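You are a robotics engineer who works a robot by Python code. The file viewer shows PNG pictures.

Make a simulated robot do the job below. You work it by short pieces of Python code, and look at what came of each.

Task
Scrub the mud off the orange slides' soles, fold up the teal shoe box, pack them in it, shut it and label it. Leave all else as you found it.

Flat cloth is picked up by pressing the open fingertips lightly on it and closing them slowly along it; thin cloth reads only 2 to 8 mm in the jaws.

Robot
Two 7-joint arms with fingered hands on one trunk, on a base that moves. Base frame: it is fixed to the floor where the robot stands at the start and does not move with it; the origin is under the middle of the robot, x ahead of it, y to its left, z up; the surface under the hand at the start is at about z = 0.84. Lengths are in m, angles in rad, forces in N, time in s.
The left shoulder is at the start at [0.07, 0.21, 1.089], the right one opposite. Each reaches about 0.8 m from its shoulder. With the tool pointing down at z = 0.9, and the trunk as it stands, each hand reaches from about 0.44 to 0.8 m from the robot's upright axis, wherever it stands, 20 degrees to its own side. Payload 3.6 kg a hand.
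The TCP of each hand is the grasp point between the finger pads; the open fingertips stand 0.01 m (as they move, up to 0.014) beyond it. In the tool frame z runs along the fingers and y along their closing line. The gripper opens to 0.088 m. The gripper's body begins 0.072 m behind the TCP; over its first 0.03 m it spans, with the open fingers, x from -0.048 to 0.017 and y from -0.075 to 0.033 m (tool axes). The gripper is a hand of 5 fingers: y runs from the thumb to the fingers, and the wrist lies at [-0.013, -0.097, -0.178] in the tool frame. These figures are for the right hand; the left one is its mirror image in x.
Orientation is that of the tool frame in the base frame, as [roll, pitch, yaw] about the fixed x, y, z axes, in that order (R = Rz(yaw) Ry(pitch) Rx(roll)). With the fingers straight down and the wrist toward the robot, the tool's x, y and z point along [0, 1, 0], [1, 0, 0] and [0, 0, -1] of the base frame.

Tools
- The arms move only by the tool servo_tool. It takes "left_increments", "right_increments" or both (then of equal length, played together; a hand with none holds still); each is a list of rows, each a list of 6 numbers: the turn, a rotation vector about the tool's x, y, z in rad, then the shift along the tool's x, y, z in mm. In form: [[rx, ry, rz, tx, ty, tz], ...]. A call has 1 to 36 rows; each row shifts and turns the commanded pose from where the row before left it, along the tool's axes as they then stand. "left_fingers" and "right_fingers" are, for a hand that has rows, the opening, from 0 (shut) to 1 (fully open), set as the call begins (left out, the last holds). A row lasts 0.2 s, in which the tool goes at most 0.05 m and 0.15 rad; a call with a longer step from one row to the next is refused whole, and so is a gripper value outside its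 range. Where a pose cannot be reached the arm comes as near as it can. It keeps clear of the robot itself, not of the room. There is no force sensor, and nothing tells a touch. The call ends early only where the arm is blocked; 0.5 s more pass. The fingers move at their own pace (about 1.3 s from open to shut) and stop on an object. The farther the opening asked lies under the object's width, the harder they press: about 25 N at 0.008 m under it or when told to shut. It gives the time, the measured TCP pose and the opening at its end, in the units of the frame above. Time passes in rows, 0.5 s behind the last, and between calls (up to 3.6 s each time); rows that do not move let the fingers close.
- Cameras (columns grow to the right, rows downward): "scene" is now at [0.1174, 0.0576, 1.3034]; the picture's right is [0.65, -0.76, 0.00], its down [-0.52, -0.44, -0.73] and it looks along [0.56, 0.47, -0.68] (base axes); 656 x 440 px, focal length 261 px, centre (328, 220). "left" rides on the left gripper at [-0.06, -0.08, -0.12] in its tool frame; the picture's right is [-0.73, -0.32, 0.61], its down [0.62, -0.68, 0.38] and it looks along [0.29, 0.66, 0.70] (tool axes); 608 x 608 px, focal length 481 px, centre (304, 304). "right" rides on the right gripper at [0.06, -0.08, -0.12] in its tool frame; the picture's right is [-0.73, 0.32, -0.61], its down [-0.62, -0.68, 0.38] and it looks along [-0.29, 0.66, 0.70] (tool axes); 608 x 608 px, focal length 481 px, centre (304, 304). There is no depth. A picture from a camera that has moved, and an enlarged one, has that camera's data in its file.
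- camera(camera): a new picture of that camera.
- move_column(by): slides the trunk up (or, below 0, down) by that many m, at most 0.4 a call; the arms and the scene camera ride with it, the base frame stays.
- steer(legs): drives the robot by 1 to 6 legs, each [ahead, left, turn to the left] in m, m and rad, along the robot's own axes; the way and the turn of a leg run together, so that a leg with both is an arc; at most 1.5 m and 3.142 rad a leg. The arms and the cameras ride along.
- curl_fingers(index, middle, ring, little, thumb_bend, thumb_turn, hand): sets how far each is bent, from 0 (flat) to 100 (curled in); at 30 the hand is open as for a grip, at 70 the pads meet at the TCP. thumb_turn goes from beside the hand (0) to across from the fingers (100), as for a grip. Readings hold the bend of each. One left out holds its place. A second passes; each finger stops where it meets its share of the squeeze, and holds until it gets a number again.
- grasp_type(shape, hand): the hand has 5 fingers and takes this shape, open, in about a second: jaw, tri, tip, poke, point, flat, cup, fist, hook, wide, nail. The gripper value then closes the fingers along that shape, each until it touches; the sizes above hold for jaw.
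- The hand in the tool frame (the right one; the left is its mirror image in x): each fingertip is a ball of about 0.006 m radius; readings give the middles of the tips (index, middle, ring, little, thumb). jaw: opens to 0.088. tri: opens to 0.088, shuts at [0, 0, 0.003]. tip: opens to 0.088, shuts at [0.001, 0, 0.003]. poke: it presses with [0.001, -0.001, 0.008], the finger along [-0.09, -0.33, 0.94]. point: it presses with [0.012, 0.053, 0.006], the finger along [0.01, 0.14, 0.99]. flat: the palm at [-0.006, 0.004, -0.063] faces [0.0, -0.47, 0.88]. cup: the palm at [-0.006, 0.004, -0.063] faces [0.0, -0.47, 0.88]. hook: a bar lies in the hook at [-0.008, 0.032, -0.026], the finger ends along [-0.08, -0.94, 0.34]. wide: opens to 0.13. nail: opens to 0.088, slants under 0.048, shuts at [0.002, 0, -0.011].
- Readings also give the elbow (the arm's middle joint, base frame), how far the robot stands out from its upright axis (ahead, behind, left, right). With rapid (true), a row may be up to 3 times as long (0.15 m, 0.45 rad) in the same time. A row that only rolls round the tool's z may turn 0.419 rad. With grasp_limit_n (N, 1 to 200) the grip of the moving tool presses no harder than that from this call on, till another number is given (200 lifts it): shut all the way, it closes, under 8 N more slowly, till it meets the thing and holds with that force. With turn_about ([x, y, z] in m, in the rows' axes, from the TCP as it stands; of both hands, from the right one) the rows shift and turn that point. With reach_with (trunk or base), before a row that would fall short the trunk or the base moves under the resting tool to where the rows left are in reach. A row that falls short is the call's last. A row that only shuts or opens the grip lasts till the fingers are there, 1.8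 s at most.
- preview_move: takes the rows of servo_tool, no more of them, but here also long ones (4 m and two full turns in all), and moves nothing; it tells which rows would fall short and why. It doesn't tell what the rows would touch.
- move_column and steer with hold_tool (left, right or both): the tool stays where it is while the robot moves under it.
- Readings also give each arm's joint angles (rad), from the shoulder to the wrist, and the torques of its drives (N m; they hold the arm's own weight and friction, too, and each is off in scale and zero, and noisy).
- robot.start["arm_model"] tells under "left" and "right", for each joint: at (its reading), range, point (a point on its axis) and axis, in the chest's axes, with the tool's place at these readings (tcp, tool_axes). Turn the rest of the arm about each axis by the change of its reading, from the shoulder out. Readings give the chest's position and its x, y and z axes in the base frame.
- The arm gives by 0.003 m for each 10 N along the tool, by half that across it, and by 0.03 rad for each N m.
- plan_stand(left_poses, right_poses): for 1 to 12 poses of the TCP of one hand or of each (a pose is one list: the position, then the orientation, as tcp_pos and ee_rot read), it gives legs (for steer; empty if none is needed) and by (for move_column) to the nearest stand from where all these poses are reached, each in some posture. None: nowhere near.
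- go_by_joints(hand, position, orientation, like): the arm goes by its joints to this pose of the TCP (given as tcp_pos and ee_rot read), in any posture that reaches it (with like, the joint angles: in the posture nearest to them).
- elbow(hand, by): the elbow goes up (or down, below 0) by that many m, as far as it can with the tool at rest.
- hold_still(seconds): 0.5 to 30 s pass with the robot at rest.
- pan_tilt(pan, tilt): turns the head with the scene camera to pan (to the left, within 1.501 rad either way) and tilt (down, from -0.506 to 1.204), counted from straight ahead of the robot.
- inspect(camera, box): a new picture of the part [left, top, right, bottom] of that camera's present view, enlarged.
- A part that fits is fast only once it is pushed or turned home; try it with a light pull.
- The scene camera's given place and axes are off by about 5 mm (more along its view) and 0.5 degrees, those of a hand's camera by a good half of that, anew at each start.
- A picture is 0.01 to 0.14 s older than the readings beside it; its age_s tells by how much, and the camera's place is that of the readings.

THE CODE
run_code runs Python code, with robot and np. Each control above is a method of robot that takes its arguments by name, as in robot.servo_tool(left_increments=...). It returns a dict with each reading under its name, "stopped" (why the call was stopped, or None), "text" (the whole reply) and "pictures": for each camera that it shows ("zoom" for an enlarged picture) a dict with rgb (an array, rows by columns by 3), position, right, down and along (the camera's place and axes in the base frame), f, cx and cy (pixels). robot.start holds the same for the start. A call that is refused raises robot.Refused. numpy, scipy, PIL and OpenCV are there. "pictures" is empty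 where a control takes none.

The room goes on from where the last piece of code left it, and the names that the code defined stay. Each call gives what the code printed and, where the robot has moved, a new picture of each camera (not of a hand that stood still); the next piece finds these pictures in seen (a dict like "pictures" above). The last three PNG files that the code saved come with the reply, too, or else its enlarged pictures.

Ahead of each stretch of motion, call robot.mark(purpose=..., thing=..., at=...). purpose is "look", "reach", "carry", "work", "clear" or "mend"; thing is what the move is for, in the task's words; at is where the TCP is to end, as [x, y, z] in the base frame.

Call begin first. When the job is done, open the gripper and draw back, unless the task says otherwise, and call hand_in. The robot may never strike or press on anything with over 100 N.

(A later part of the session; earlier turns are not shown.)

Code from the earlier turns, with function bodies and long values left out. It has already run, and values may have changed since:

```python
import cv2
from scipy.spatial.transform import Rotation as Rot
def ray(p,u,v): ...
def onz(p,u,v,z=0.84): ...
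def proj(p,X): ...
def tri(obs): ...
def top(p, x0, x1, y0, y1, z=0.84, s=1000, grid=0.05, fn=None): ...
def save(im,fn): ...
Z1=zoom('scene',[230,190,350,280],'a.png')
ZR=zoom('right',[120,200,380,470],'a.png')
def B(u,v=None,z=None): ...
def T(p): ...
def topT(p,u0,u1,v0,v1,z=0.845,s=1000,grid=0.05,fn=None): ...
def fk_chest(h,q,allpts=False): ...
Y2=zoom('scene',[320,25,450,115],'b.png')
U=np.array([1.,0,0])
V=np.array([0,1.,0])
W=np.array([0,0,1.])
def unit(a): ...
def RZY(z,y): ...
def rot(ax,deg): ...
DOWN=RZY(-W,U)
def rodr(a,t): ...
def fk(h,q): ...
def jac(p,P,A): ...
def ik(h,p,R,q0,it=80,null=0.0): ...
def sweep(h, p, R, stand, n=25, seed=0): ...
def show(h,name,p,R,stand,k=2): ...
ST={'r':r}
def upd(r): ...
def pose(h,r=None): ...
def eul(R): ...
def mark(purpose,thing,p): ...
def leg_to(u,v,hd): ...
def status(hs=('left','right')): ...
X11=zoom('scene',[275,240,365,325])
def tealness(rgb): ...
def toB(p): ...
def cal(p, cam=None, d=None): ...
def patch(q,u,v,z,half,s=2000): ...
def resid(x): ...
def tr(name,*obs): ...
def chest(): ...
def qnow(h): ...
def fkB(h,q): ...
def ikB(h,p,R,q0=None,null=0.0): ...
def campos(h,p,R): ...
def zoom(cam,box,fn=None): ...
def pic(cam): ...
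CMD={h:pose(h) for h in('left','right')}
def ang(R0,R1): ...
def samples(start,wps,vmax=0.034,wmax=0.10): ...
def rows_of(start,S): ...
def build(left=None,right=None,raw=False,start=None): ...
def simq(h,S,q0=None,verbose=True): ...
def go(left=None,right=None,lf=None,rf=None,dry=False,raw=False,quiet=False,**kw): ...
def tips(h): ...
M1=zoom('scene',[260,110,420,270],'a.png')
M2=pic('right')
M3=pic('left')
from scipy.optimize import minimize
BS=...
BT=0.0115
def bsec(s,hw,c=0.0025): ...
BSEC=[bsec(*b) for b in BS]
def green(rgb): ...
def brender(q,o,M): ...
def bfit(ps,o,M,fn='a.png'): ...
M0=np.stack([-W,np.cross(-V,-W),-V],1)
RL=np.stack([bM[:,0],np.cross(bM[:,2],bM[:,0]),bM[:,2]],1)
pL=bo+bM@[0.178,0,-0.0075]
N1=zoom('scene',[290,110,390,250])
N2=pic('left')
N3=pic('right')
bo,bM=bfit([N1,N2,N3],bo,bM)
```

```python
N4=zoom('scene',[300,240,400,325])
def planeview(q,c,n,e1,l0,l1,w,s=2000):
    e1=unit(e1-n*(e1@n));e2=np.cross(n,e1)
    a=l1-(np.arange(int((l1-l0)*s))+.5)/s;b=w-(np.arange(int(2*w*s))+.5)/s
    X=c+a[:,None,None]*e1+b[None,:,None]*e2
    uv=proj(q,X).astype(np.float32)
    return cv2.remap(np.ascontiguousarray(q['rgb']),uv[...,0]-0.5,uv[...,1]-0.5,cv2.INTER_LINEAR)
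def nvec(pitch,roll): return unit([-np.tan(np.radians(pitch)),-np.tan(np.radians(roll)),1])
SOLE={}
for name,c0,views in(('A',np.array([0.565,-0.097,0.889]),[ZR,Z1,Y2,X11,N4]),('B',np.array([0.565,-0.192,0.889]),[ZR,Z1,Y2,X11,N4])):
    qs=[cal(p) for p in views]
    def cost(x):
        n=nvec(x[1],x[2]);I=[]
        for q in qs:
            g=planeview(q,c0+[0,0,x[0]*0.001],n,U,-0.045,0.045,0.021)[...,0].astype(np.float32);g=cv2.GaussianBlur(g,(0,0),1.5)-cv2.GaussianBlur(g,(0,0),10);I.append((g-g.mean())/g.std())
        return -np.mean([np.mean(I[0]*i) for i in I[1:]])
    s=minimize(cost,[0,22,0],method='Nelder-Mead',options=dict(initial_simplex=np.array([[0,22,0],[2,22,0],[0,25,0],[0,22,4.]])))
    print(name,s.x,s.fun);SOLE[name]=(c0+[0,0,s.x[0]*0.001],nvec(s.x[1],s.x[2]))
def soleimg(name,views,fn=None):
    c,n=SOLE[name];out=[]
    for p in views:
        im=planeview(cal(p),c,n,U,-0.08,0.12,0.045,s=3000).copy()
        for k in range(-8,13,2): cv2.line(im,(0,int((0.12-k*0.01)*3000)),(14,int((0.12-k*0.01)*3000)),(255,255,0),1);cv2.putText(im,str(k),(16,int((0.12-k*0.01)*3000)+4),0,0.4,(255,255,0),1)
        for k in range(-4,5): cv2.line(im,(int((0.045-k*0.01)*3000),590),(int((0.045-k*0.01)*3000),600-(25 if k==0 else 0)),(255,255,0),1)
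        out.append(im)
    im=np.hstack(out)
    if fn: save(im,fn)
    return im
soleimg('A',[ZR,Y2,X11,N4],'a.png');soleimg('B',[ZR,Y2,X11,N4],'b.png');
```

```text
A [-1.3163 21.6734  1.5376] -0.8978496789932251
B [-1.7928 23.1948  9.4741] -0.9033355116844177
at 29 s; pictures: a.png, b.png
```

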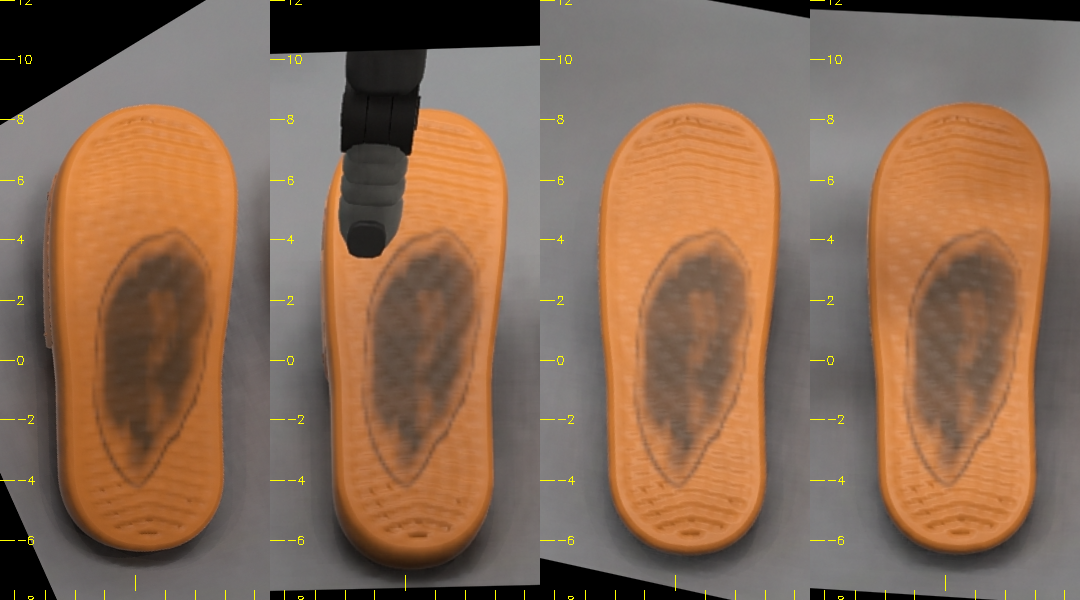

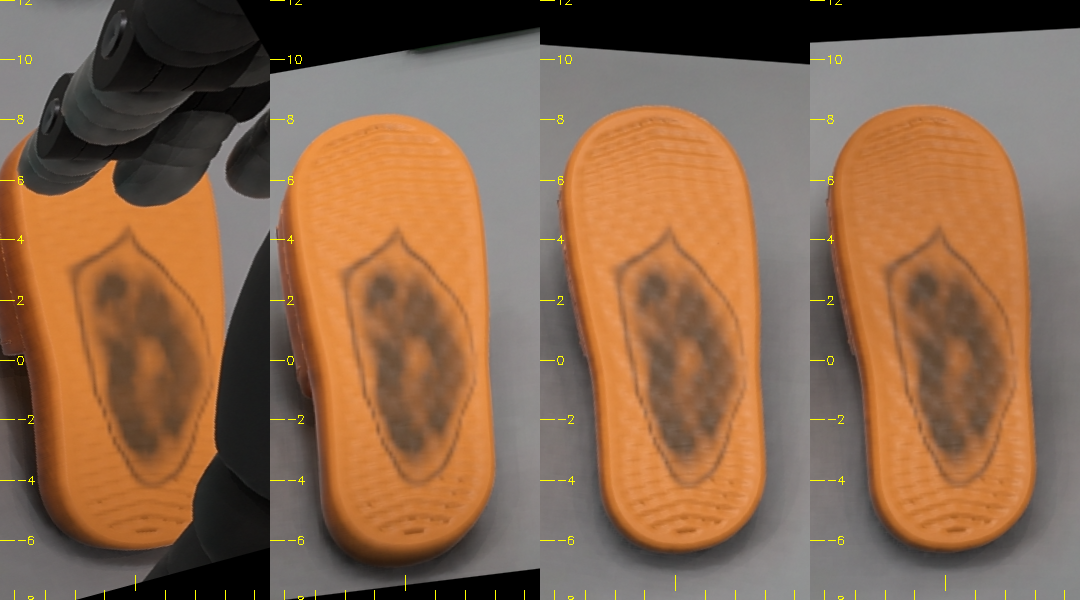

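```python
for name,c0,views in(('B',np.array([0.565,-0.192,0.889]),[ZR,Z1,Y2,X11,N4]),):
    qs=[cal(p) for p in views]
    def cost(x):
        n=nvec(x[1],x[2]);I=[]
        for q in qs:
            g=planeview(q,c0+[0,0.002,x[0]*0.001],n,U,-0.03,0.045,0.019)[...,0].astype(np.float32);g=cv2.GaussianBlur(g,(0,0),1.5)-cv2.GaussianBlur(g,(0,0),6);I.append((g-g.mean())/g.std())
        return -np.mean([np.mean(I[0]*i) for i in I[1:]])
    for r0 in(-5,8):
        s=minimize(cost,[0,22,r0],method='Nelder-Mead',options=dict(initial_simplex=np.array([[0,22,r0],[2,22,r0],[0,25,r0],[0,22,r0+4.]])))
        print(name,s.x,s.fun)
def sole(name,a,b,h=0):
    c,n=SOLE[name];e1=unit(U-n*(U@n));return c+a*e1+b*np.cross(n,e1)+h*n
def soleR(name):
    c,n=SOLE[name];e1=unit(U-n*(U@n));return np.stack([e1,np.cross(-n,e1),-n],1)
RH=rot(U,7)@RZY(-W,V)
pH=sole('A',0.064,-0.005,-0.006);print(pH,RH[:,2])
p0,R0_=CMD['right']
from scipy.spatial.transform import Slerp
def mix(Ra,Rb,t): return Slerp([0,1],Rot.from_matrix([Ra,Rb]))(t).as_matrix()
RW=[(p0-0.04*R0_[:,2],R0_,3),([0.67,-0.21,1.07],mix(R0_,RH,0.55),8),(pH+[0.005,-0.01,0.06],RH,8)]
RS=soleR('A');pS=sole('A',-0.03,-0.006,0.03+0.05)
LW=[(None,None,3),([0.58,-0.05,1.02],mix(CMD['left'][1],RS,0.5),8),(pS,RS,8)]
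S=go(left=LW,right=RW,dry=True)
for (pl,Rl),(pr,Rr) in list(zip(S['left'],S['right']))[::2]: print(pl,pl-0.194*Rl[:,0],'R',pr,campos('right',pr,Rr))
```

```text
B [-0.9031 21.3779 -0.2006] -0.9759343862533569
B [-0.9082 21.4047 -0.2035] -0.975932240486145
[ 0.6267 -0.1025  0.9056] [ 0.      0.1219 -0.9925]
left 19 rows, max 18.8 0.193
 sim left err 0.0001 margin 0.34 q [ 1.24  0.54 -1.47  2.18  0.92 -1.06 -0.01] elbow v 0.27..0.35 zmin 0.97
right 19 rows, max 24.4 0.168
 sim right err 0.0002 margin 0.04 q [ 1.01  0.49 -0.88  1.49  1.58 -1.35 -0.81] elbow v -0.50..-0.40 zmin 1.05
every row is in reach
[ 0.6445 -0.109   1.0282] [ 0.6618 -0.1331  1.2199] R [ 0.66   -0.1399  1.1443] [ 0.58   -0.2322  1.2417]
[ 0.6445 -0.109   1.0282] [ 0.6618 -0.1331  1.2199] R [ 0.66   -0.1676  1.1537] [ 0.58   -0.2598  1.2511]
[ 0.6376 -0.0997  1.0276] [ 0.6378 -0.1389  1.2176] R [ 0.6616 -0.1831  1.145 ] [ 0.5828 -0.2765  1.2423]
[ 0.6208 -0.0795  1.0259] [ 0.5771 -0.1491  1.2017] R [ 0.665  -0.1967  1.1235] [ 0.5895 -0.2925  1.2211]
[ 0.5997 -0.0592  1.0234] [ 0.5023 -0.1513  1.1636] R [ 0.6684 -0.2063  1.0961] [ 0.5973 -0.3039  1.1953]
[ 0.58 -0.05  1.02] [ 0.4405 -0.1455  1.1152] R [ 0.67 -0.21  1.07] [ 0.6025 -0.308   1.1712]
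[ 0.5599 -0.0579  1.0079] [ 0.3907 -0.1412  1.0533] R [ 0.6645 -0.1959  1.0418] [ 0.5998 -0.2935  1.1452]
[ 0.5375 -0.0756  0.9857] [ 0.3516 -0.1301  0.9763] R [ 0.652  -0.1643  1.0094] [ 0.5898 -0.2608  1.1154]
[ 0.5182 -0.0942  0.9633] [ 0.3323 -0.1141  0.9118] R [ 0.639  -0.1311  0.9812] [ 0.5784 -0.2262  1.0894]
[ 0.5076 -0.1047  0.9508] [ 0.3273 -0.1028  0.8792] R [ 0.6317 -0.1125  0.9656] [ 0.5717 -0.2065  1.075 ]
at 29 s; pictures: scene
```

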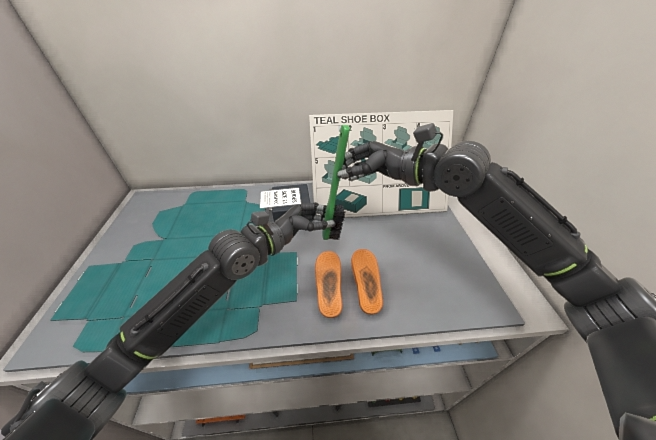

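```python
SOLE={'A':(np.array([0.565,-0.097,0.8878]),nvec(21.5,0)),'B':(np.array([0.565,-0.192,0.888]),nvec(21.5,0))}
RH=rot(U,9)@RZY(-W,V);pH=sole('A',0.064,-0.005,-0.006)
RS=soleR('A');pS=sole('A',-0.03,-0.006,0.03+0.045)
RW=[(p0,R0_,2),(p0-0.04*R0_[:,2],R0_,3),([0.67,-0.21,1.07],mix(R0_,RH,0.5),10),(pH+[0.003,-0.008,0.05],RH,10)]
LW=[(None,None,5),([0.58,-0.05,1.02],mix(CMD['left'][1],RS,0.5),11),(pS,RS,11)]
S=go(left=LW,right=RW,dry=True)
mark('carry','brush',pS)
go(left=LW,right=RW,rf=0.82)
print(ST['r']['left_fingertips'],ST['r']['left_bend'])
O1=zoom('scene',[270,200,410,370]);O2=pic('left');O3=pic('right')
save(O1['rgb'],'b.png')
pl,Rl=pose('left')
bo,bM=bfit([O1,O2,O3],pl+Rl@[-0.178,0.002,0.005],Rl)
print((tips('left')-bo)@bM,Rl.T@bM)
```

```text
left 27 rows, max 13.8 0.139
 sim left err 0.0002 margin 0.34 q [ 1.2   0.56 -1.44  2.18  0.91 -1.03 -0.04] elbow v 0.27..0.35 zmin 0.97
right 27 rows, max 20.8 0.122
 sim right err 0.0002 margin 0.08 q [ 0.97  0.49 -0.86  1.49  1.59 -1.32 -0.84] elbow v -0.50..-0.40 zmin 1.05
every row is in reach
left t 36.0 at [ 0.5073 -0.1025  0.9468] dev mm [-2.3  0.5  0.2] deg [-0.1 -0.1  0.2] open 0.0246 q [1.171, 0.559, -1.417, 2.192, 0.897, -1.061, -0.037] el [0.43 0.29 1.09] tq [7.71, 0.32, 5.18, 2.78, -0.19, 0.65, 0.0]
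right t 36.0 at [ 0.6307 -0.11    0.9556] dev mm [ 1.   0.  -0.1] deg [ 0.2 -0.1  0.1] open 0.0743 q [1.058, 0.555, -1.012, 1.499, 1.698, -1.22, -0.852] el [ 0.41 -0.41  1.07] tq [13.68, 0.31, 4.67, 2.35, 0.5, 0.38, 0.04]
[[-0.0041, 0.0214, 0.0034], [0.0084, 0.0219, 0.002], [0.0232, 0.0218, 0.0002], [0.0355, 0.0184, -0.0096], [0.0005, -0.0136, 0.0019]] [56.0, 57.0, 57.0, 61.0, 62.0, 100.0]
cost 1386.061675044151 hole [ 0.3483 -0.1131  0.8712] 
axis [0.9151 0.0443 0.4008] bristles [ 0.3974  0.0702 -0.915 ]
[[ 0.1712  0.0182 -0.0035]
 [ 0.1837  0.0192 -0.0045]
 [ 0.1985  0.0196 -0.0058]
 [ 0.2113  0.016  -0.0149]
 [ 0.1772 -0.0166 -0.0024]] [[ 0.9985  0.0429  0.0329]
 [-0.0405  0.9967 -0.0702]
 [-0.0358  0.0687  0.997 ]]
at 36 s; pictures: scene, right, left, b.png, a.png
```

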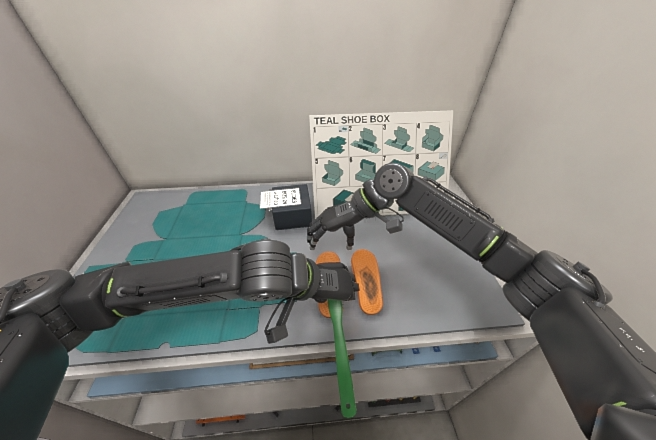

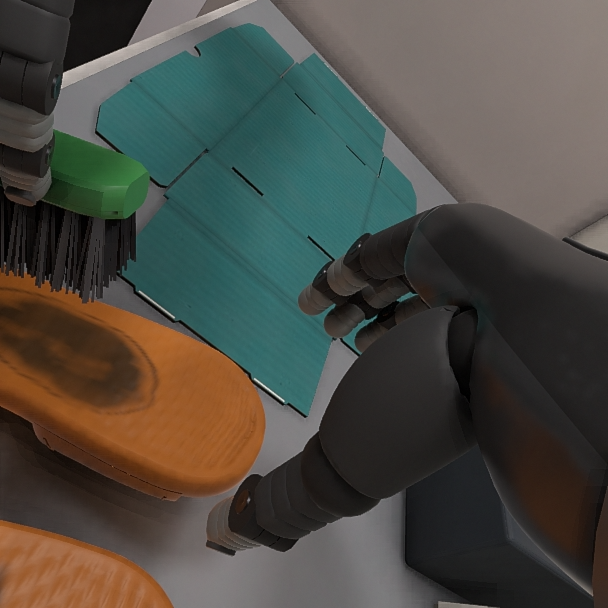

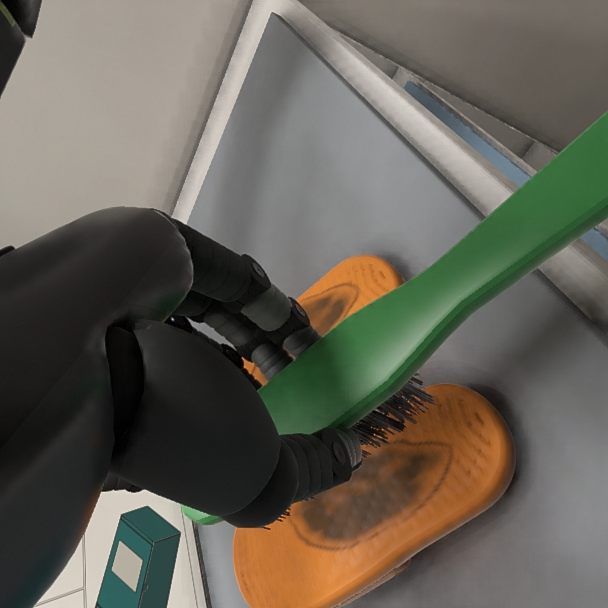

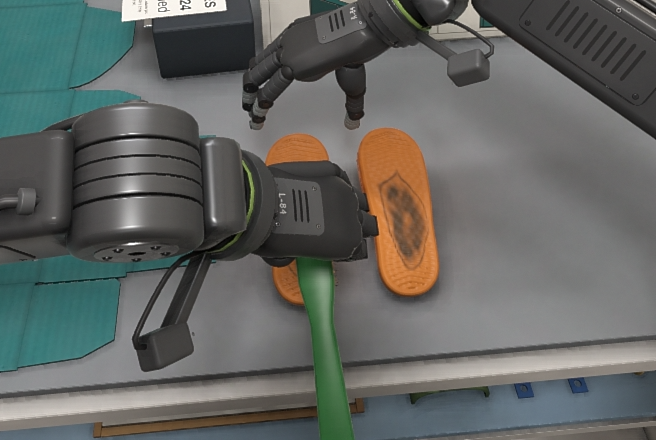

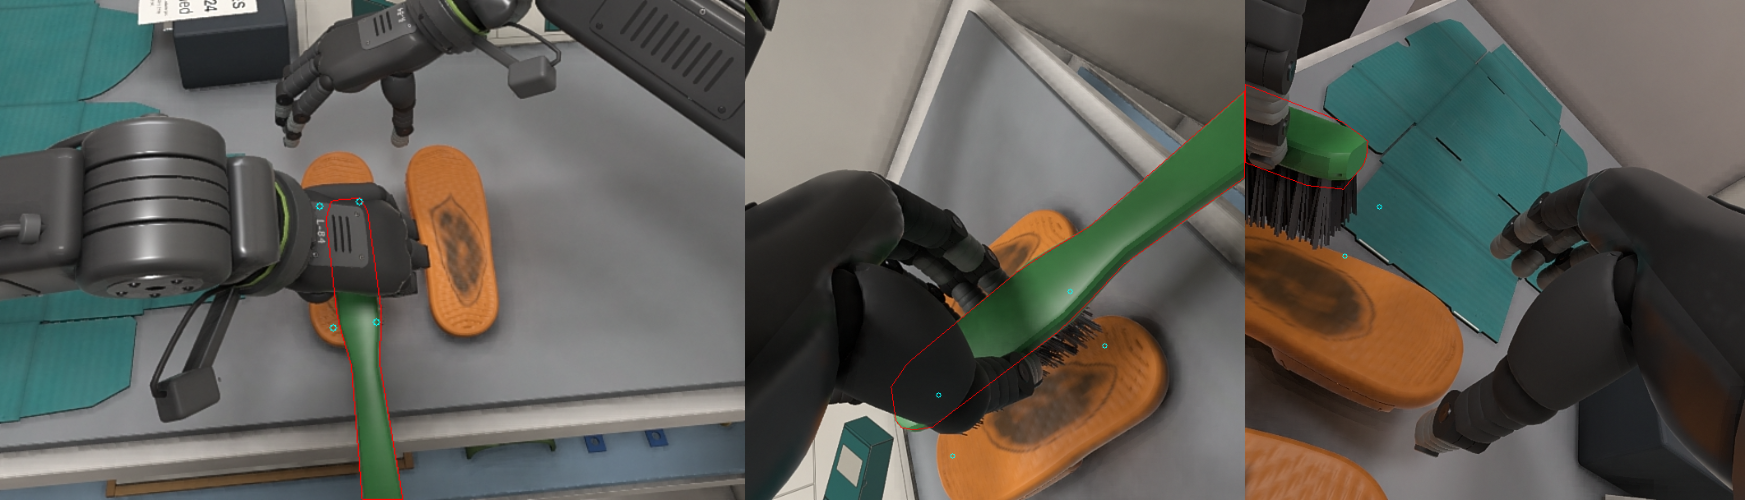

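```python
BR=mix(np.eye(3),Rl.T@bM,0.7)
def brushpose(name,a,b,h):
    # a,b: place of the grip point on the sole; h: TCP height over the sole
    R=soleR(name)@BR.T;return sole(name,a,b,h)-0.003*R[:,1],R
mark('reach','orange slide',pH)
go(right=[(pH,RH,5)],left=[(*brushpose('A',-0.03,-0.006,0.038),5)])
c,n=SOLE['A'];print((tips('right')-c)@soleR('A'))
go(right=[(None,None,1)],rf=0.54)
print((tips('right')-c)@soleR('A'),ST['r']['right_bend'])
```

```text
left t 37.5 at [ 0.5218 -0.0986  0.9123] dev mm [-1.5  1.4  0.2] deg [ 0.  -0.   0.3] open 0.0246 q [1.114, 0.588, -1.447, 2.094, 0.937, -0.916, -0.18] el [0.41 0.29 1.07] tq [7.86, 1.22, 5.64, 3.21, -0.14, 0.89, -0.02]
right t 37.5 at [ 0.6279 -0.1026  0.9048] dev mm [ 1.2 -0.6 -0.9] deg [ 0.2 -0.1  0.1] open 0.0743 q [0.976, 0.525, -1.035, 1.454, 1.656, -1.155, -0.922] el [ 0.41 -0.41  1.04] tq [12.87, 0.02, 4.56, 2.92, 0.41, 0.43, 0.05]
[[ 0.0614 -0.0361  0.0021]
 [ 0.075  -0.0367  0.0084]
 [ 0.0884 -0.0359  0.0097]
 [ 0.1054 -0.0356  0.002 ]
 [ 0.0622  0.0478  0.0173]]
right t 39.0 at [ 0.6278 -0.1026  0.9047] dev mm [ 1.1 -0.6 -1. ] deg [ 0.2 -0.1  0.1] open 0.0468 q [0.976, 0.527, -1.035, 1.454, 1.655, -1.155, -0.92] el [ 0.41 -0.41  1.05] tq [13.43, 0.59, 4.4, 3.12, 0.46, 0.35, 0.05]
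[[ 0.0603 -0.0284  0.0028]
 [ 0.0744 -0.0242  0.0084]
 [ 0.0873 -0.0198  0.0121]
 [ 0.1033 -0.018   0.0057]
 [ 0.0622  0.0361  0.0148]] [45.0, 49.0, 53.0, 54.0, 49.0, 100.0]
at 39 s; pictures: scene, right, left
```

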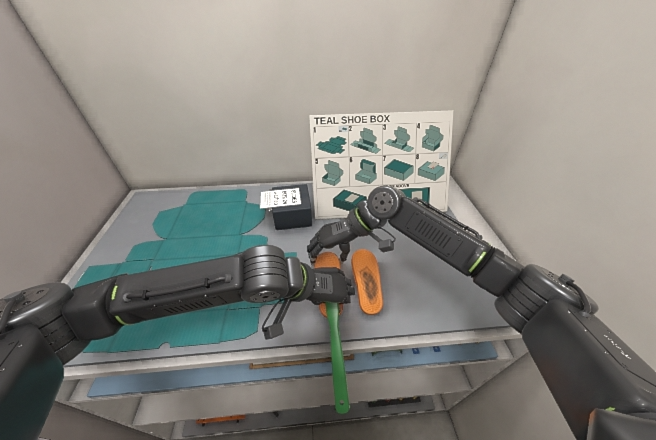

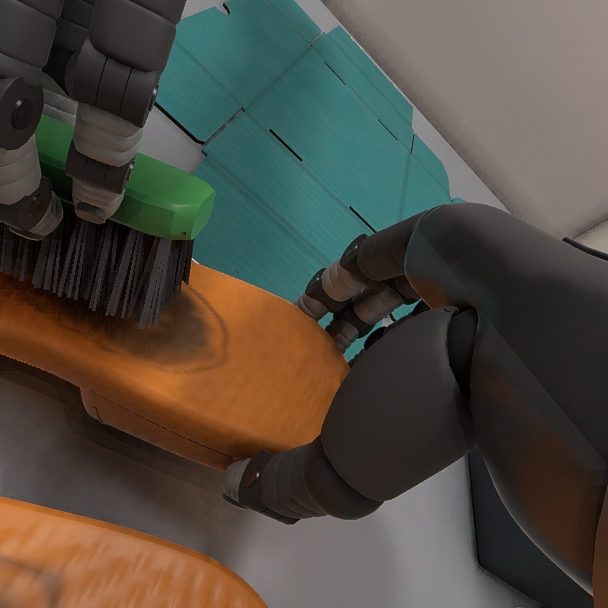

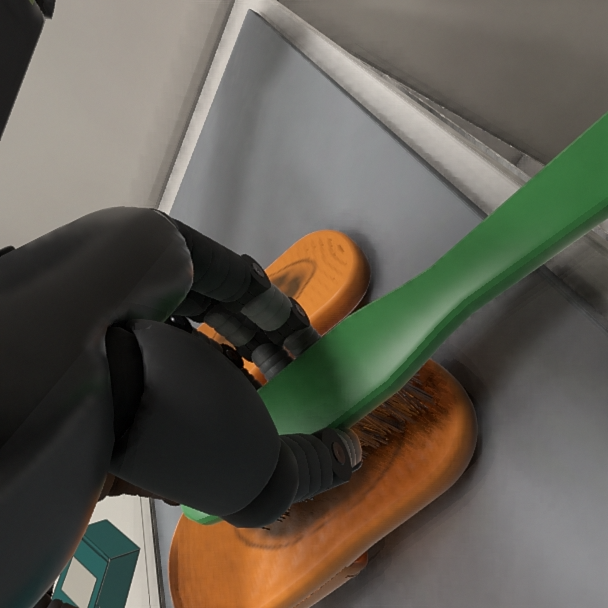

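```python
def force(h,tq0):
    q=qnow(h);p,R,P,A=fk(h,q);J=jac(p,P,A);c,C=chest()
    dt=np.array(ST['r'][h+'_joint torques'])-np.array(tq0);w=np.array([1,1,1,1,4,4,4.])
    return C@np.linalg.lstsq((J[:3].T*w[:,None]),-dt*w,rcond=None)[0]
tq0=ST['r']['left_joint torques']
mark('work','orange slide',sole('A',-0.03,-0.006,0.025))
go(left=[(*brushpose('A',-0.03,-0.006,0.025),3)])
print(force('left',tq0),ST['r']['left_fingertips'])
P1=zoom('right',[0,130,300,430],'a.png')
```

```text
left t 40.2 at [ 0.5229 -0.1001  0.9055] dev mm [-5.2 -0.1  5.5] deg [-0.1 -0.2  0.1] open 0.0248 q [1.1, 0.585, -1.454, 2.072, 0.927, -0.897, -0.197] el [0.42 0.29 1.07] tq [5.29, 2.39, 1.13, -0.9, 0.01, -1.11, 0.0]
[-2.6673 -1.7214 13.0438] [[-0.0056, 0.0209, 0.0025], [0.0099, 0.0209, 0.0013], [0.0232, 0.0218, 0.0002], [0.0365, 0.0191, -0.0105], [0.0011, -0.0148, 0.0025]]
at 40 s; pictures: scene, left, a.png
```

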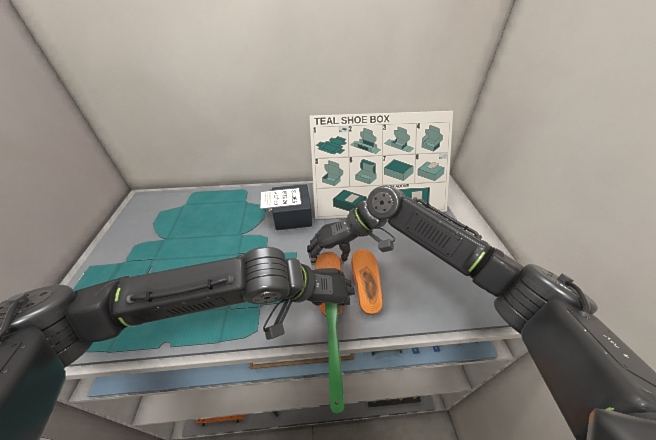

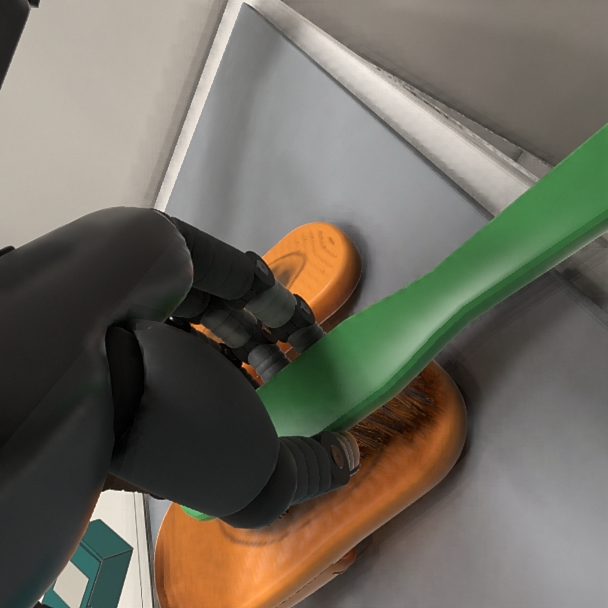

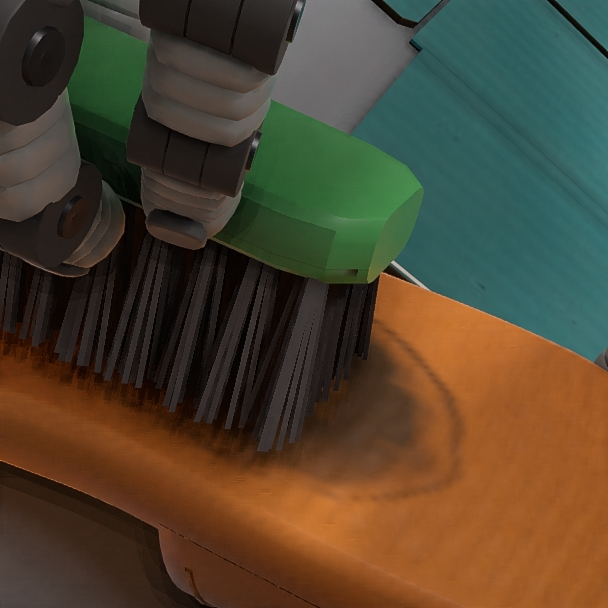

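```python
def oval(name,a0,a1,b0,b1,h,cycles,n=10,ph=0.0):
    S=[]
    for k in range(1,int(round(cycles*n))+1):
        t=ph+2*np.pi*k/n;f=lambda c:np.sign(c)*abs(c)**0.7
        S.append(brushpose(name,(a0+a1)/2+(a1-a0)/2*f(np.sin(t)),(b0+b1)/2+(b1-b0)/2*f(np.cos(t)),h))
    return S
go(left=oval('A',-0.046,0.002,-0.014,0.002,0.028,1.7),raw=True)
print(force('left',tq0),ST['r']['left_fingertips'],ST['r']['right_fingertips'])
P1=zoom('right',[0,160,340,500],'a.png')
```

```text
left t 44.3 at [ 0.5115 -0.1043  0.9001] dev mm [-1.4 -0.7  2.9] deg [-0.1 -0.2 -0.1] open 0.0242 q [1.086, 0.578, -1.47, 2.107, 0.874, -0.911, -0.15] el [0.42 0.29 1.07] tq [5.85, 2.33, 2.84, 2.39, 0.36, -0.43, 0.13]
[ 1.5168 -3.3238  5.5791] [[-0.0051, 0.0192, 0.0033], [0.0086, 0.0215, 0.0017], [0.0238, 0.0206, -0.0012], [0.0358, 0.0202, -0.0097], [0.0027, -0.0145, 0.0023]] [[0.0046, 0.032, 0.0027], [-0.0088, 0.0282, 0.0028], [-0.023, 0.024, -0.0008], [-0.0355, 0.0257, -0.0117], [0.001, -0.0338, 0.0021]]
at 44 s; pictures: scene, left, a.png
```

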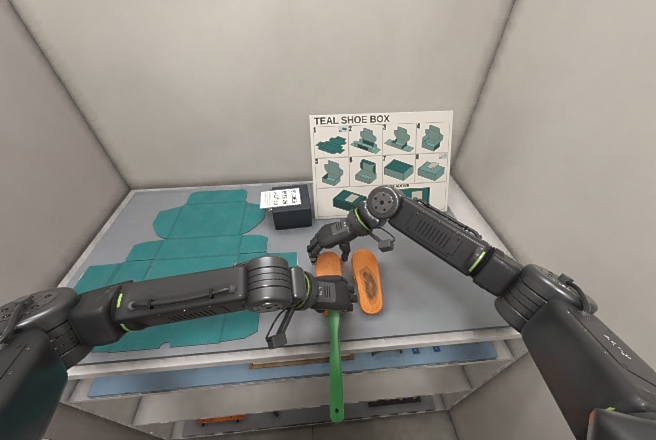

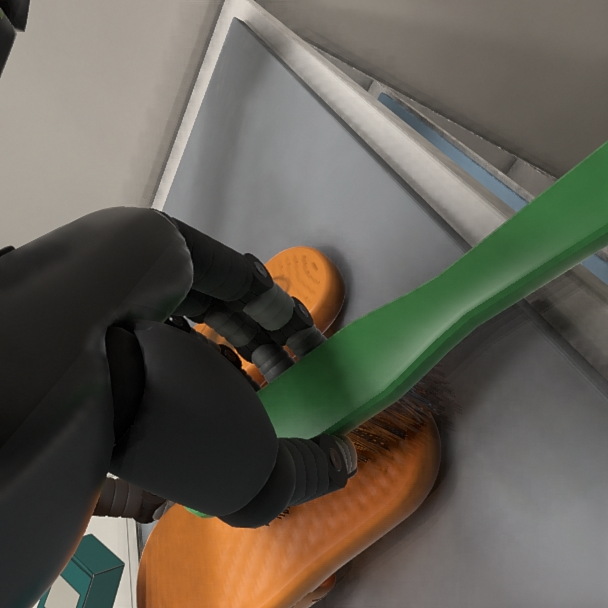

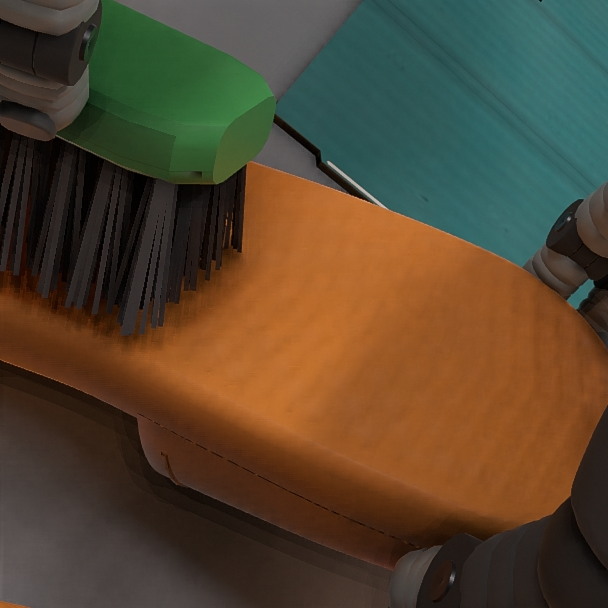

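```python
pH2=sole('B',0.064,0.007,-0.008)
mark('carry','brush',sole('B',-0.03,-0.002,0.06))
RW=[(None,None,3),(pH+[0,-0.003,0.04],RH,3),(pH2+[0,-0.003,0.04],RH,5)]
LW=[(*brushpose('A',-0.045,-0.008,0.06),3),(*brushpose('B',-0.035,-0.002,0.065),8)]
go(left=LW,right=RW,rf=0.82)
P2=pic('left');P3=pic('right');P4=zoom('scene',[300,240,400,325])
soleimg('A',[P2,P3,P4],'a.png');soleimg('B',[P2,P3,P4],'b.png');
```

```text
left t 47.8 at [ 0.5069 -0.1898  0.9367] dev mm [-1.9  1.2  1.2] deg [-0.  -0.   0.1] open 0.0241 q [1.168, 0.29, -1.456, 1.974, 0.864, -1.035, -0.016] el [0.45 0.21 1.07] tq [8.41, -0.19, 5.85, 3.01, -0.16, 0.71, 0.01]
right t 47.8 at [ 0.6267 -0.1878  0.944 ] dev mm [-0.8  0.2 -0. ] deg [ 0.2 -0.1  0.1] open 0.0715 q [1.038, 0.735, -1.025, 1.51, 1.833, -1.234, -1.011] el [ 0.39 -0.46  1.08] tq [13.12, 1.37, 4.63, 1.8, 0.46, 0.3, 0.1]
at 48 s; pictures: scene, right, left, a.png, b.png
```

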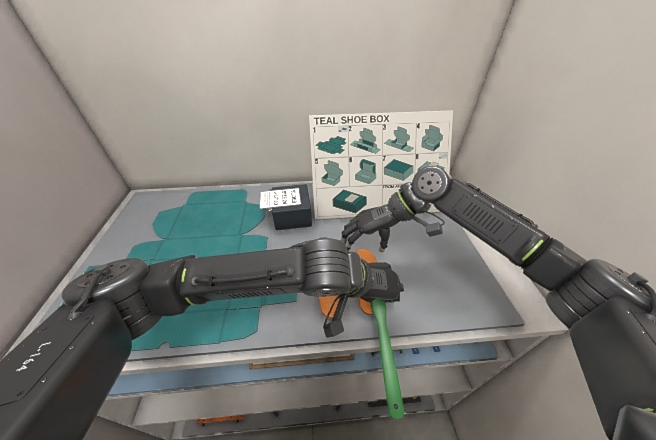

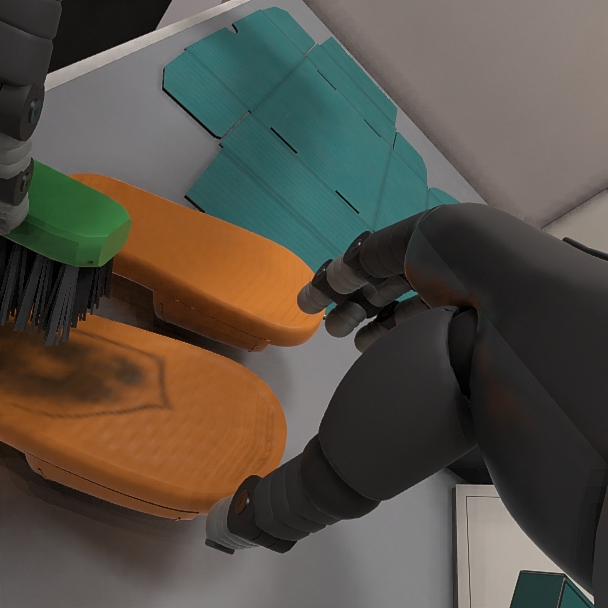

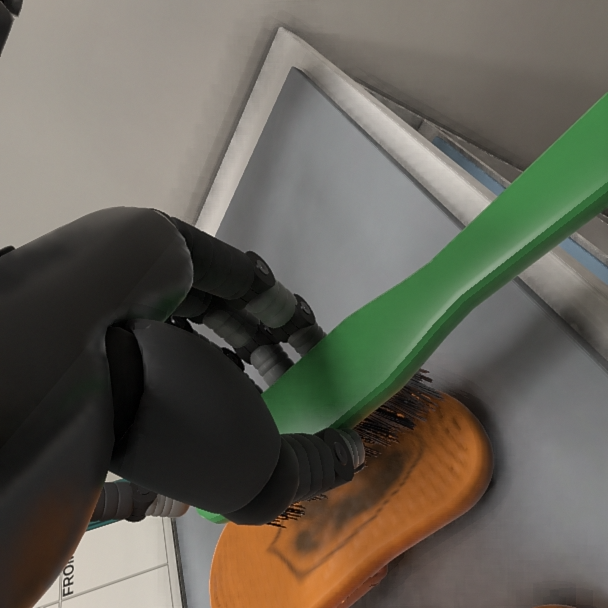

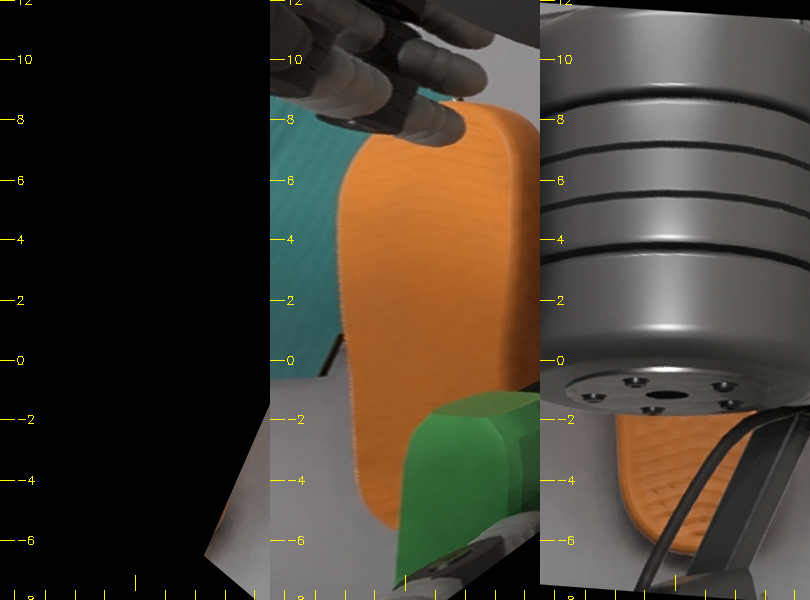

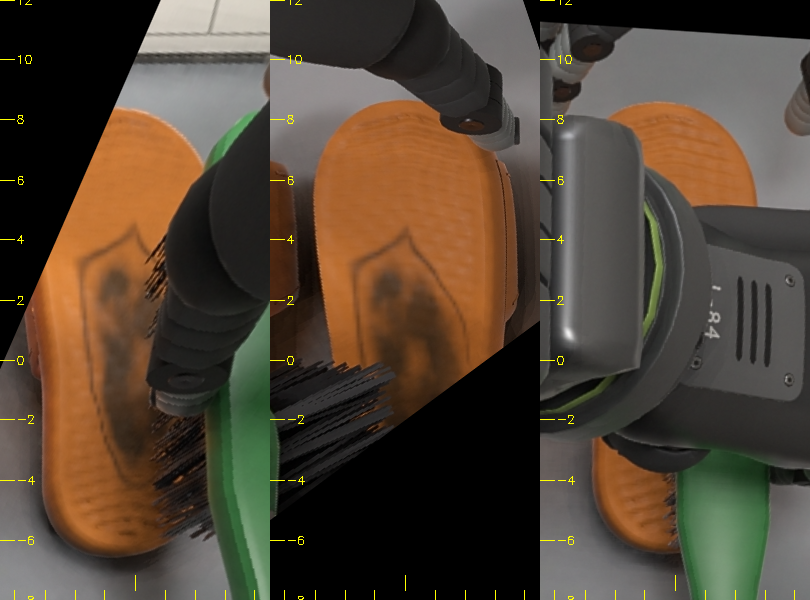

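```python
mark('reach','orange slide',pH2)
go(right=[(pH2,RH,4)],left=[(*brushpose('B',-0.03,0.006,0.04),4)])
go(right=[(None,None,1)],rf=0.54)
c,n=SOLE['B'];print((tips('right')-c)@soleR('B'))
tq0=ST['r']['left_joint torques']
mark('work','orange slide',sole('B',-0.046,-0.005,0.028))
S=[brushpose('B',-0.027,0.008,0.033),brushpose('B',-0.022,0.009,0.028)]+oval('B',-0.046,0.003,-0.013,0.009,0.028,1.8)
go(left=S,raw=True)
print(force('left',tq0))
P1=zoom('right',[0,160,340,500],'a.png')
```

```text
left t 49.1 at [ 0.5198 -0.1822  0.9131] dev mm [-2.7  0.8 -1. ] deg [-0.  -0.   0.1] open 0.0241 q [1.136, 0.312, -1.475, 1.922, 0.859, -0.972, -0.073] el [0.45 0.21 1.06] tq [8.45, 0.01, 5.79, 3.66, -0.19, 0.81, 0.04]
right t 49.1 at [ 0.6276 -0.186   0.9034] dev mm [ 0.1 -1.  -0.6] deg [ 0.3 -0.1  0.1] open 0.0715 q [0.974, 0.707, -1.033, 1.456, 1.806, -1.19, -1.08] el [ 0.39 -0.45  1.06] tq [12.49, 2.06, 4.91, 2.91, 0.51, 0.3, 0.08]
right t 50.6 at [ 0.6276 -0.1861  0.9033] dev mm [ 0.1 -1.1 -0.7] deg [ 0.2 -0.1  0.1] open 0.0484 q [0.974, 0.707, -1.033, 1.457, 1.806, -1.19, -1.08] el [ 0.39 -0.45  1.06] tq [12.63, 2.14, 4.9, 2.66, 0.57, 0.25, 0.02]
[[ 0.0602 -0.038   0.0053]
 [ 0.0736 -0.0357  0.0107]
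 [ 0.0864 -0.0308  0.0146]
 [ 0.1014 -0.0308  0.0088]
 [ 0.0608  0.0263  0.0158]]
left t 55.2 at [ 0.5084 -0.1899  0.9   ] dev mm [-4.5 -3.7  2.6] deg [-0.3 -0.1 -0.2] open 0.0215 q [1.105, 0.304, -1.499, 1.929, 0.801, -0.956, -0.047] el [0.44 0.21 1.06] tq [7.05, 3.11, 2.82, -0.03, 0.03, -1.52, -0.01]
[-1.3715 -7.7917  7.3057]
at 55 s; pictures: scene, right, left, a.png
```

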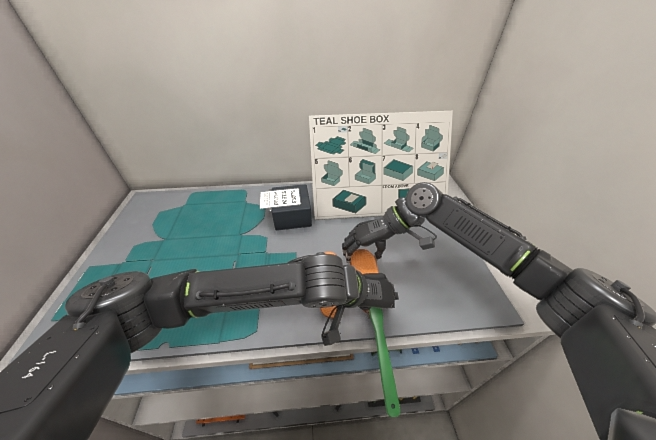

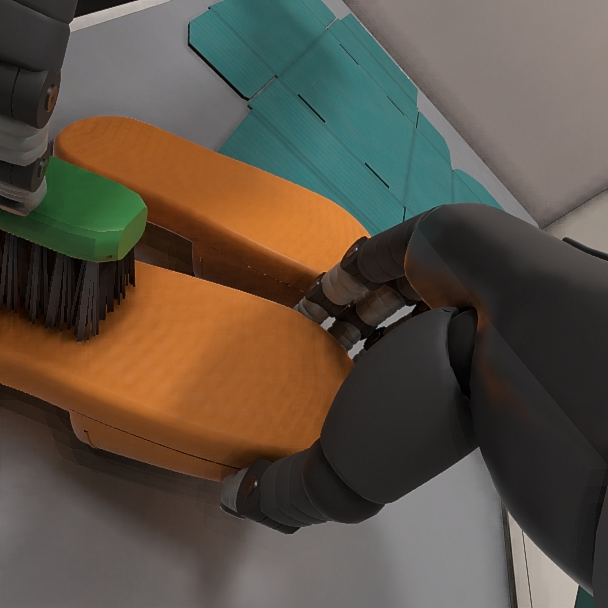

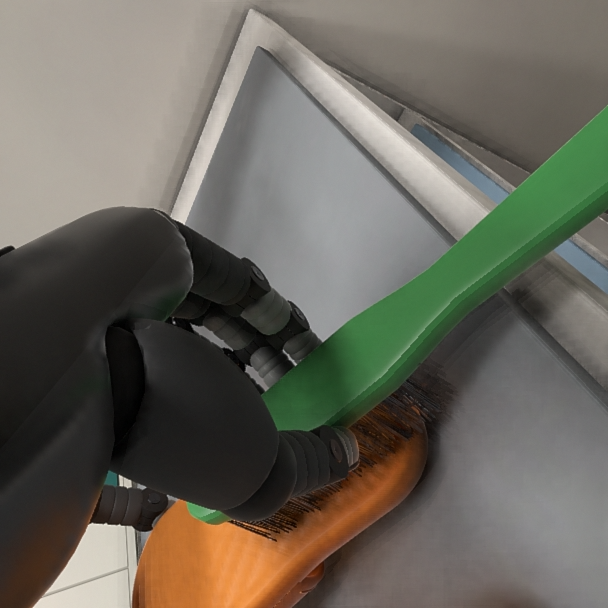

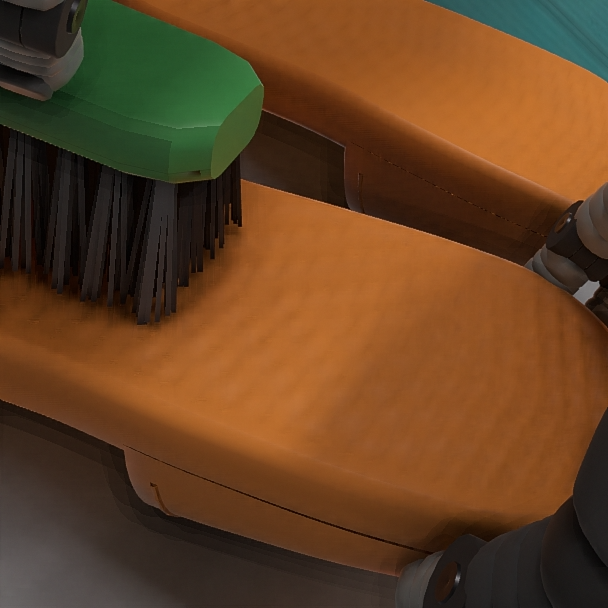

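```python
mark('carry','brush',[0.645,-0.09,1.03])
Rh_l=RZY(-V,U)
R1=mix(CMD['left'][1],Rh_l,0.12)
go(left=[(*brushpose('B',-0.043,0.006,0.055),2),([0.50,-0.125,0.975],R1,4)])
P2=pic('left');P3=pic('right');P4=zoom('scene',[320,240,400,325],'c.png')
soleimg('A',[P2,P3,P4],'a.png');soleimg('B',[P2,P3,P4],'b.png');
```

```text
left t 57.1 at [ 0.4995 -0.1251  0.976 ] dev mm [-0.5 -0.1  1. ] deg [0.1 0.1 0. ] open 0.0208 q [1.122, 0.567, -1.302, 2.166, 1.059, -0.953, 0.051] el [0.42 0.29 1.08] tq [8.01, 1.27, 5.71, 3.17, -0.03, 0.76, 0.05]
at 57 s; pictures: scene, left, c.png, a.png, b.png
```

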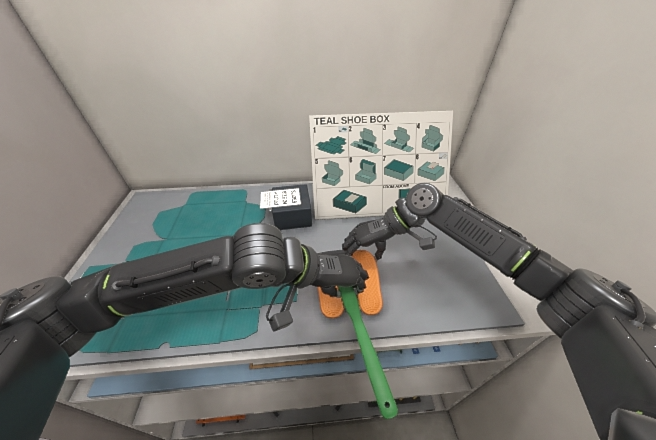

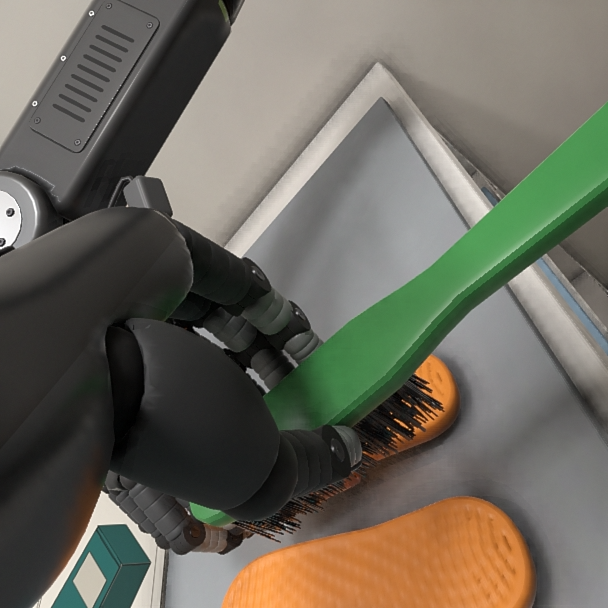

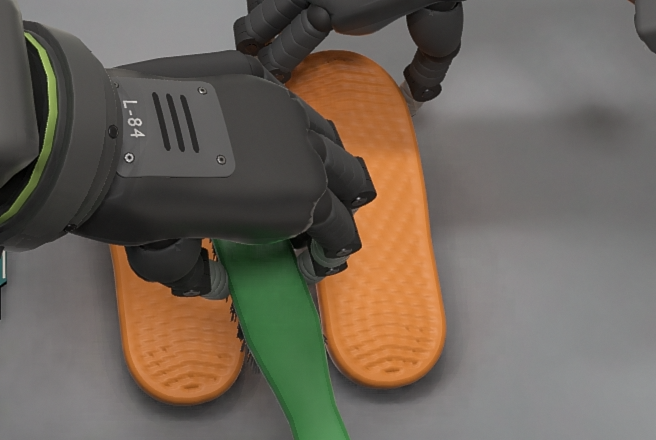

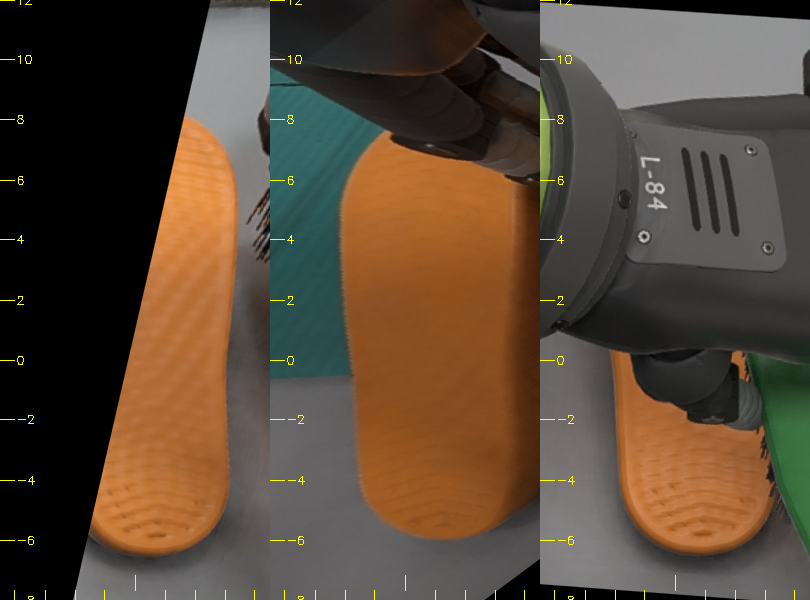

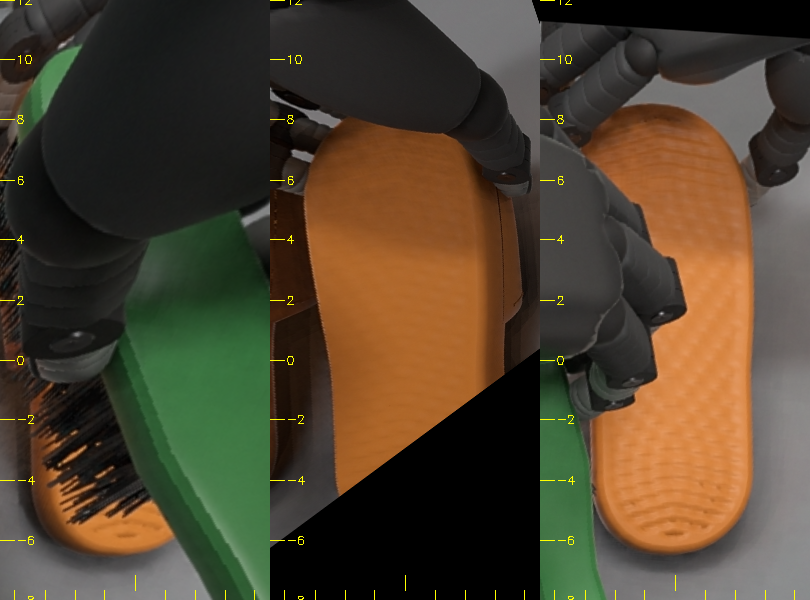

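```python
Rh_l=rot(U,8)@RZY(-V,U);Rh_r=rot(U,82)@DOWN
Rh_l=rot(U,-8)@RZY(-V,U)
print(Rh_l[:,2],Rh_r[:,2])
RW=[(None,None,3),(pH2+[0.003,-0.005,0.045],RH,3),([0.65,-0.21,1.04],mix(RH,Rh_r,0.5),10),([0.65,-0.175,1.125],Rh_r,10)]
LW=[([0.56,-0.06,1.02],mix(CMD['left'][1],Rh_l,0.5),12),([0.645,-0.10,1.035],Rh_l,12)]
S=go(left=LW,right=RW,dry=True)
for (pl,Rl),(pr,Rr) in list(zip(S['left'],S['right']))[::3]: print(pl,pl-0.194*Rl[:,0],'R',pr,campos('right',pr,Rr))
```

```text
[ 0.     -0.9903  0.1392] [ 0.      0.9903 -0.1392]
left 26 rows, max 10.6 0.11
 sim left err 0.0002 margin 0.36 q [ 0.65  0.57 -0.96  1.75  2.22 -0.02  0.28] elbow v 0.29..0.35 zmin 0.98
right 26 rows, max 19.2 0.129
 sim right err 0.0002 margin 0.13 q [ 1.11  1.08 -1.16  1.91  2.06 -0.23  0.79] elbow v -0.54..-0.45 zmin 1.06
every row is in reach
[ 0.5022 -0.1221  0.9768] [ 0.3121 -0.1512  0.9514] R [ 0.6275 -0.185   0.904 ] [ 0.5675 -0.2828  1.01  ]
[ 0.5135 -0.1048  0.9873] [ 0.325  -0.1506  0.9937] R [ 0.628  -0.1859  0.913 ] [ 0.568  -0.2837  1.0191]
[ 0.5296 -0.0821  1.0015] [ 0.3532 -0.1433  1.0544] R [ 0.632  -0.192   0.9604] [ 0.5721 -0.2901  1.0661]
[ 0.5479 -0.0643  1.0144] [ 0.3959 -0.1299  1.1155] R [ 0.6392 -0.1996  0.9897] [ 0.5801 -0.3017  1.092 ]
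[ 0.5665 -0.0607  1.0218] [ 0.4443 -0.1196  1.1606] R [ 0.6466 -0.2068  1.0149] [ 0.5866 -0.3144  1.1109]
[ 0.5909 -0.0696  1.0269] [ 0.508  -0.1094  1.1978] R [ 0.65 -0.21  1.04] [ 0.5868 -0.3213  1.1295]
[ 0.6171 -0.0835  1.0311] [ 0.576  -0.0942  1.2204] R [ 0.65   -0.203   1.0699] [ 0.5819 -0.3159  1.1537]
[ 0.6379 -0.0959  1.034 ] [ 0.6277 -0.0791  1.227 ] R [ 0.65   -0.1886  1.1005] [ 0.5756 -0.301   1.1793]
[ 0.645 -0.1    1.035] [ 0.645  -0.073   1.2271] R [ 0.65   -0.1767  1.1217] [ 0.5708 -0.2875  1.1981]
at 57 s; pictures: scene
```

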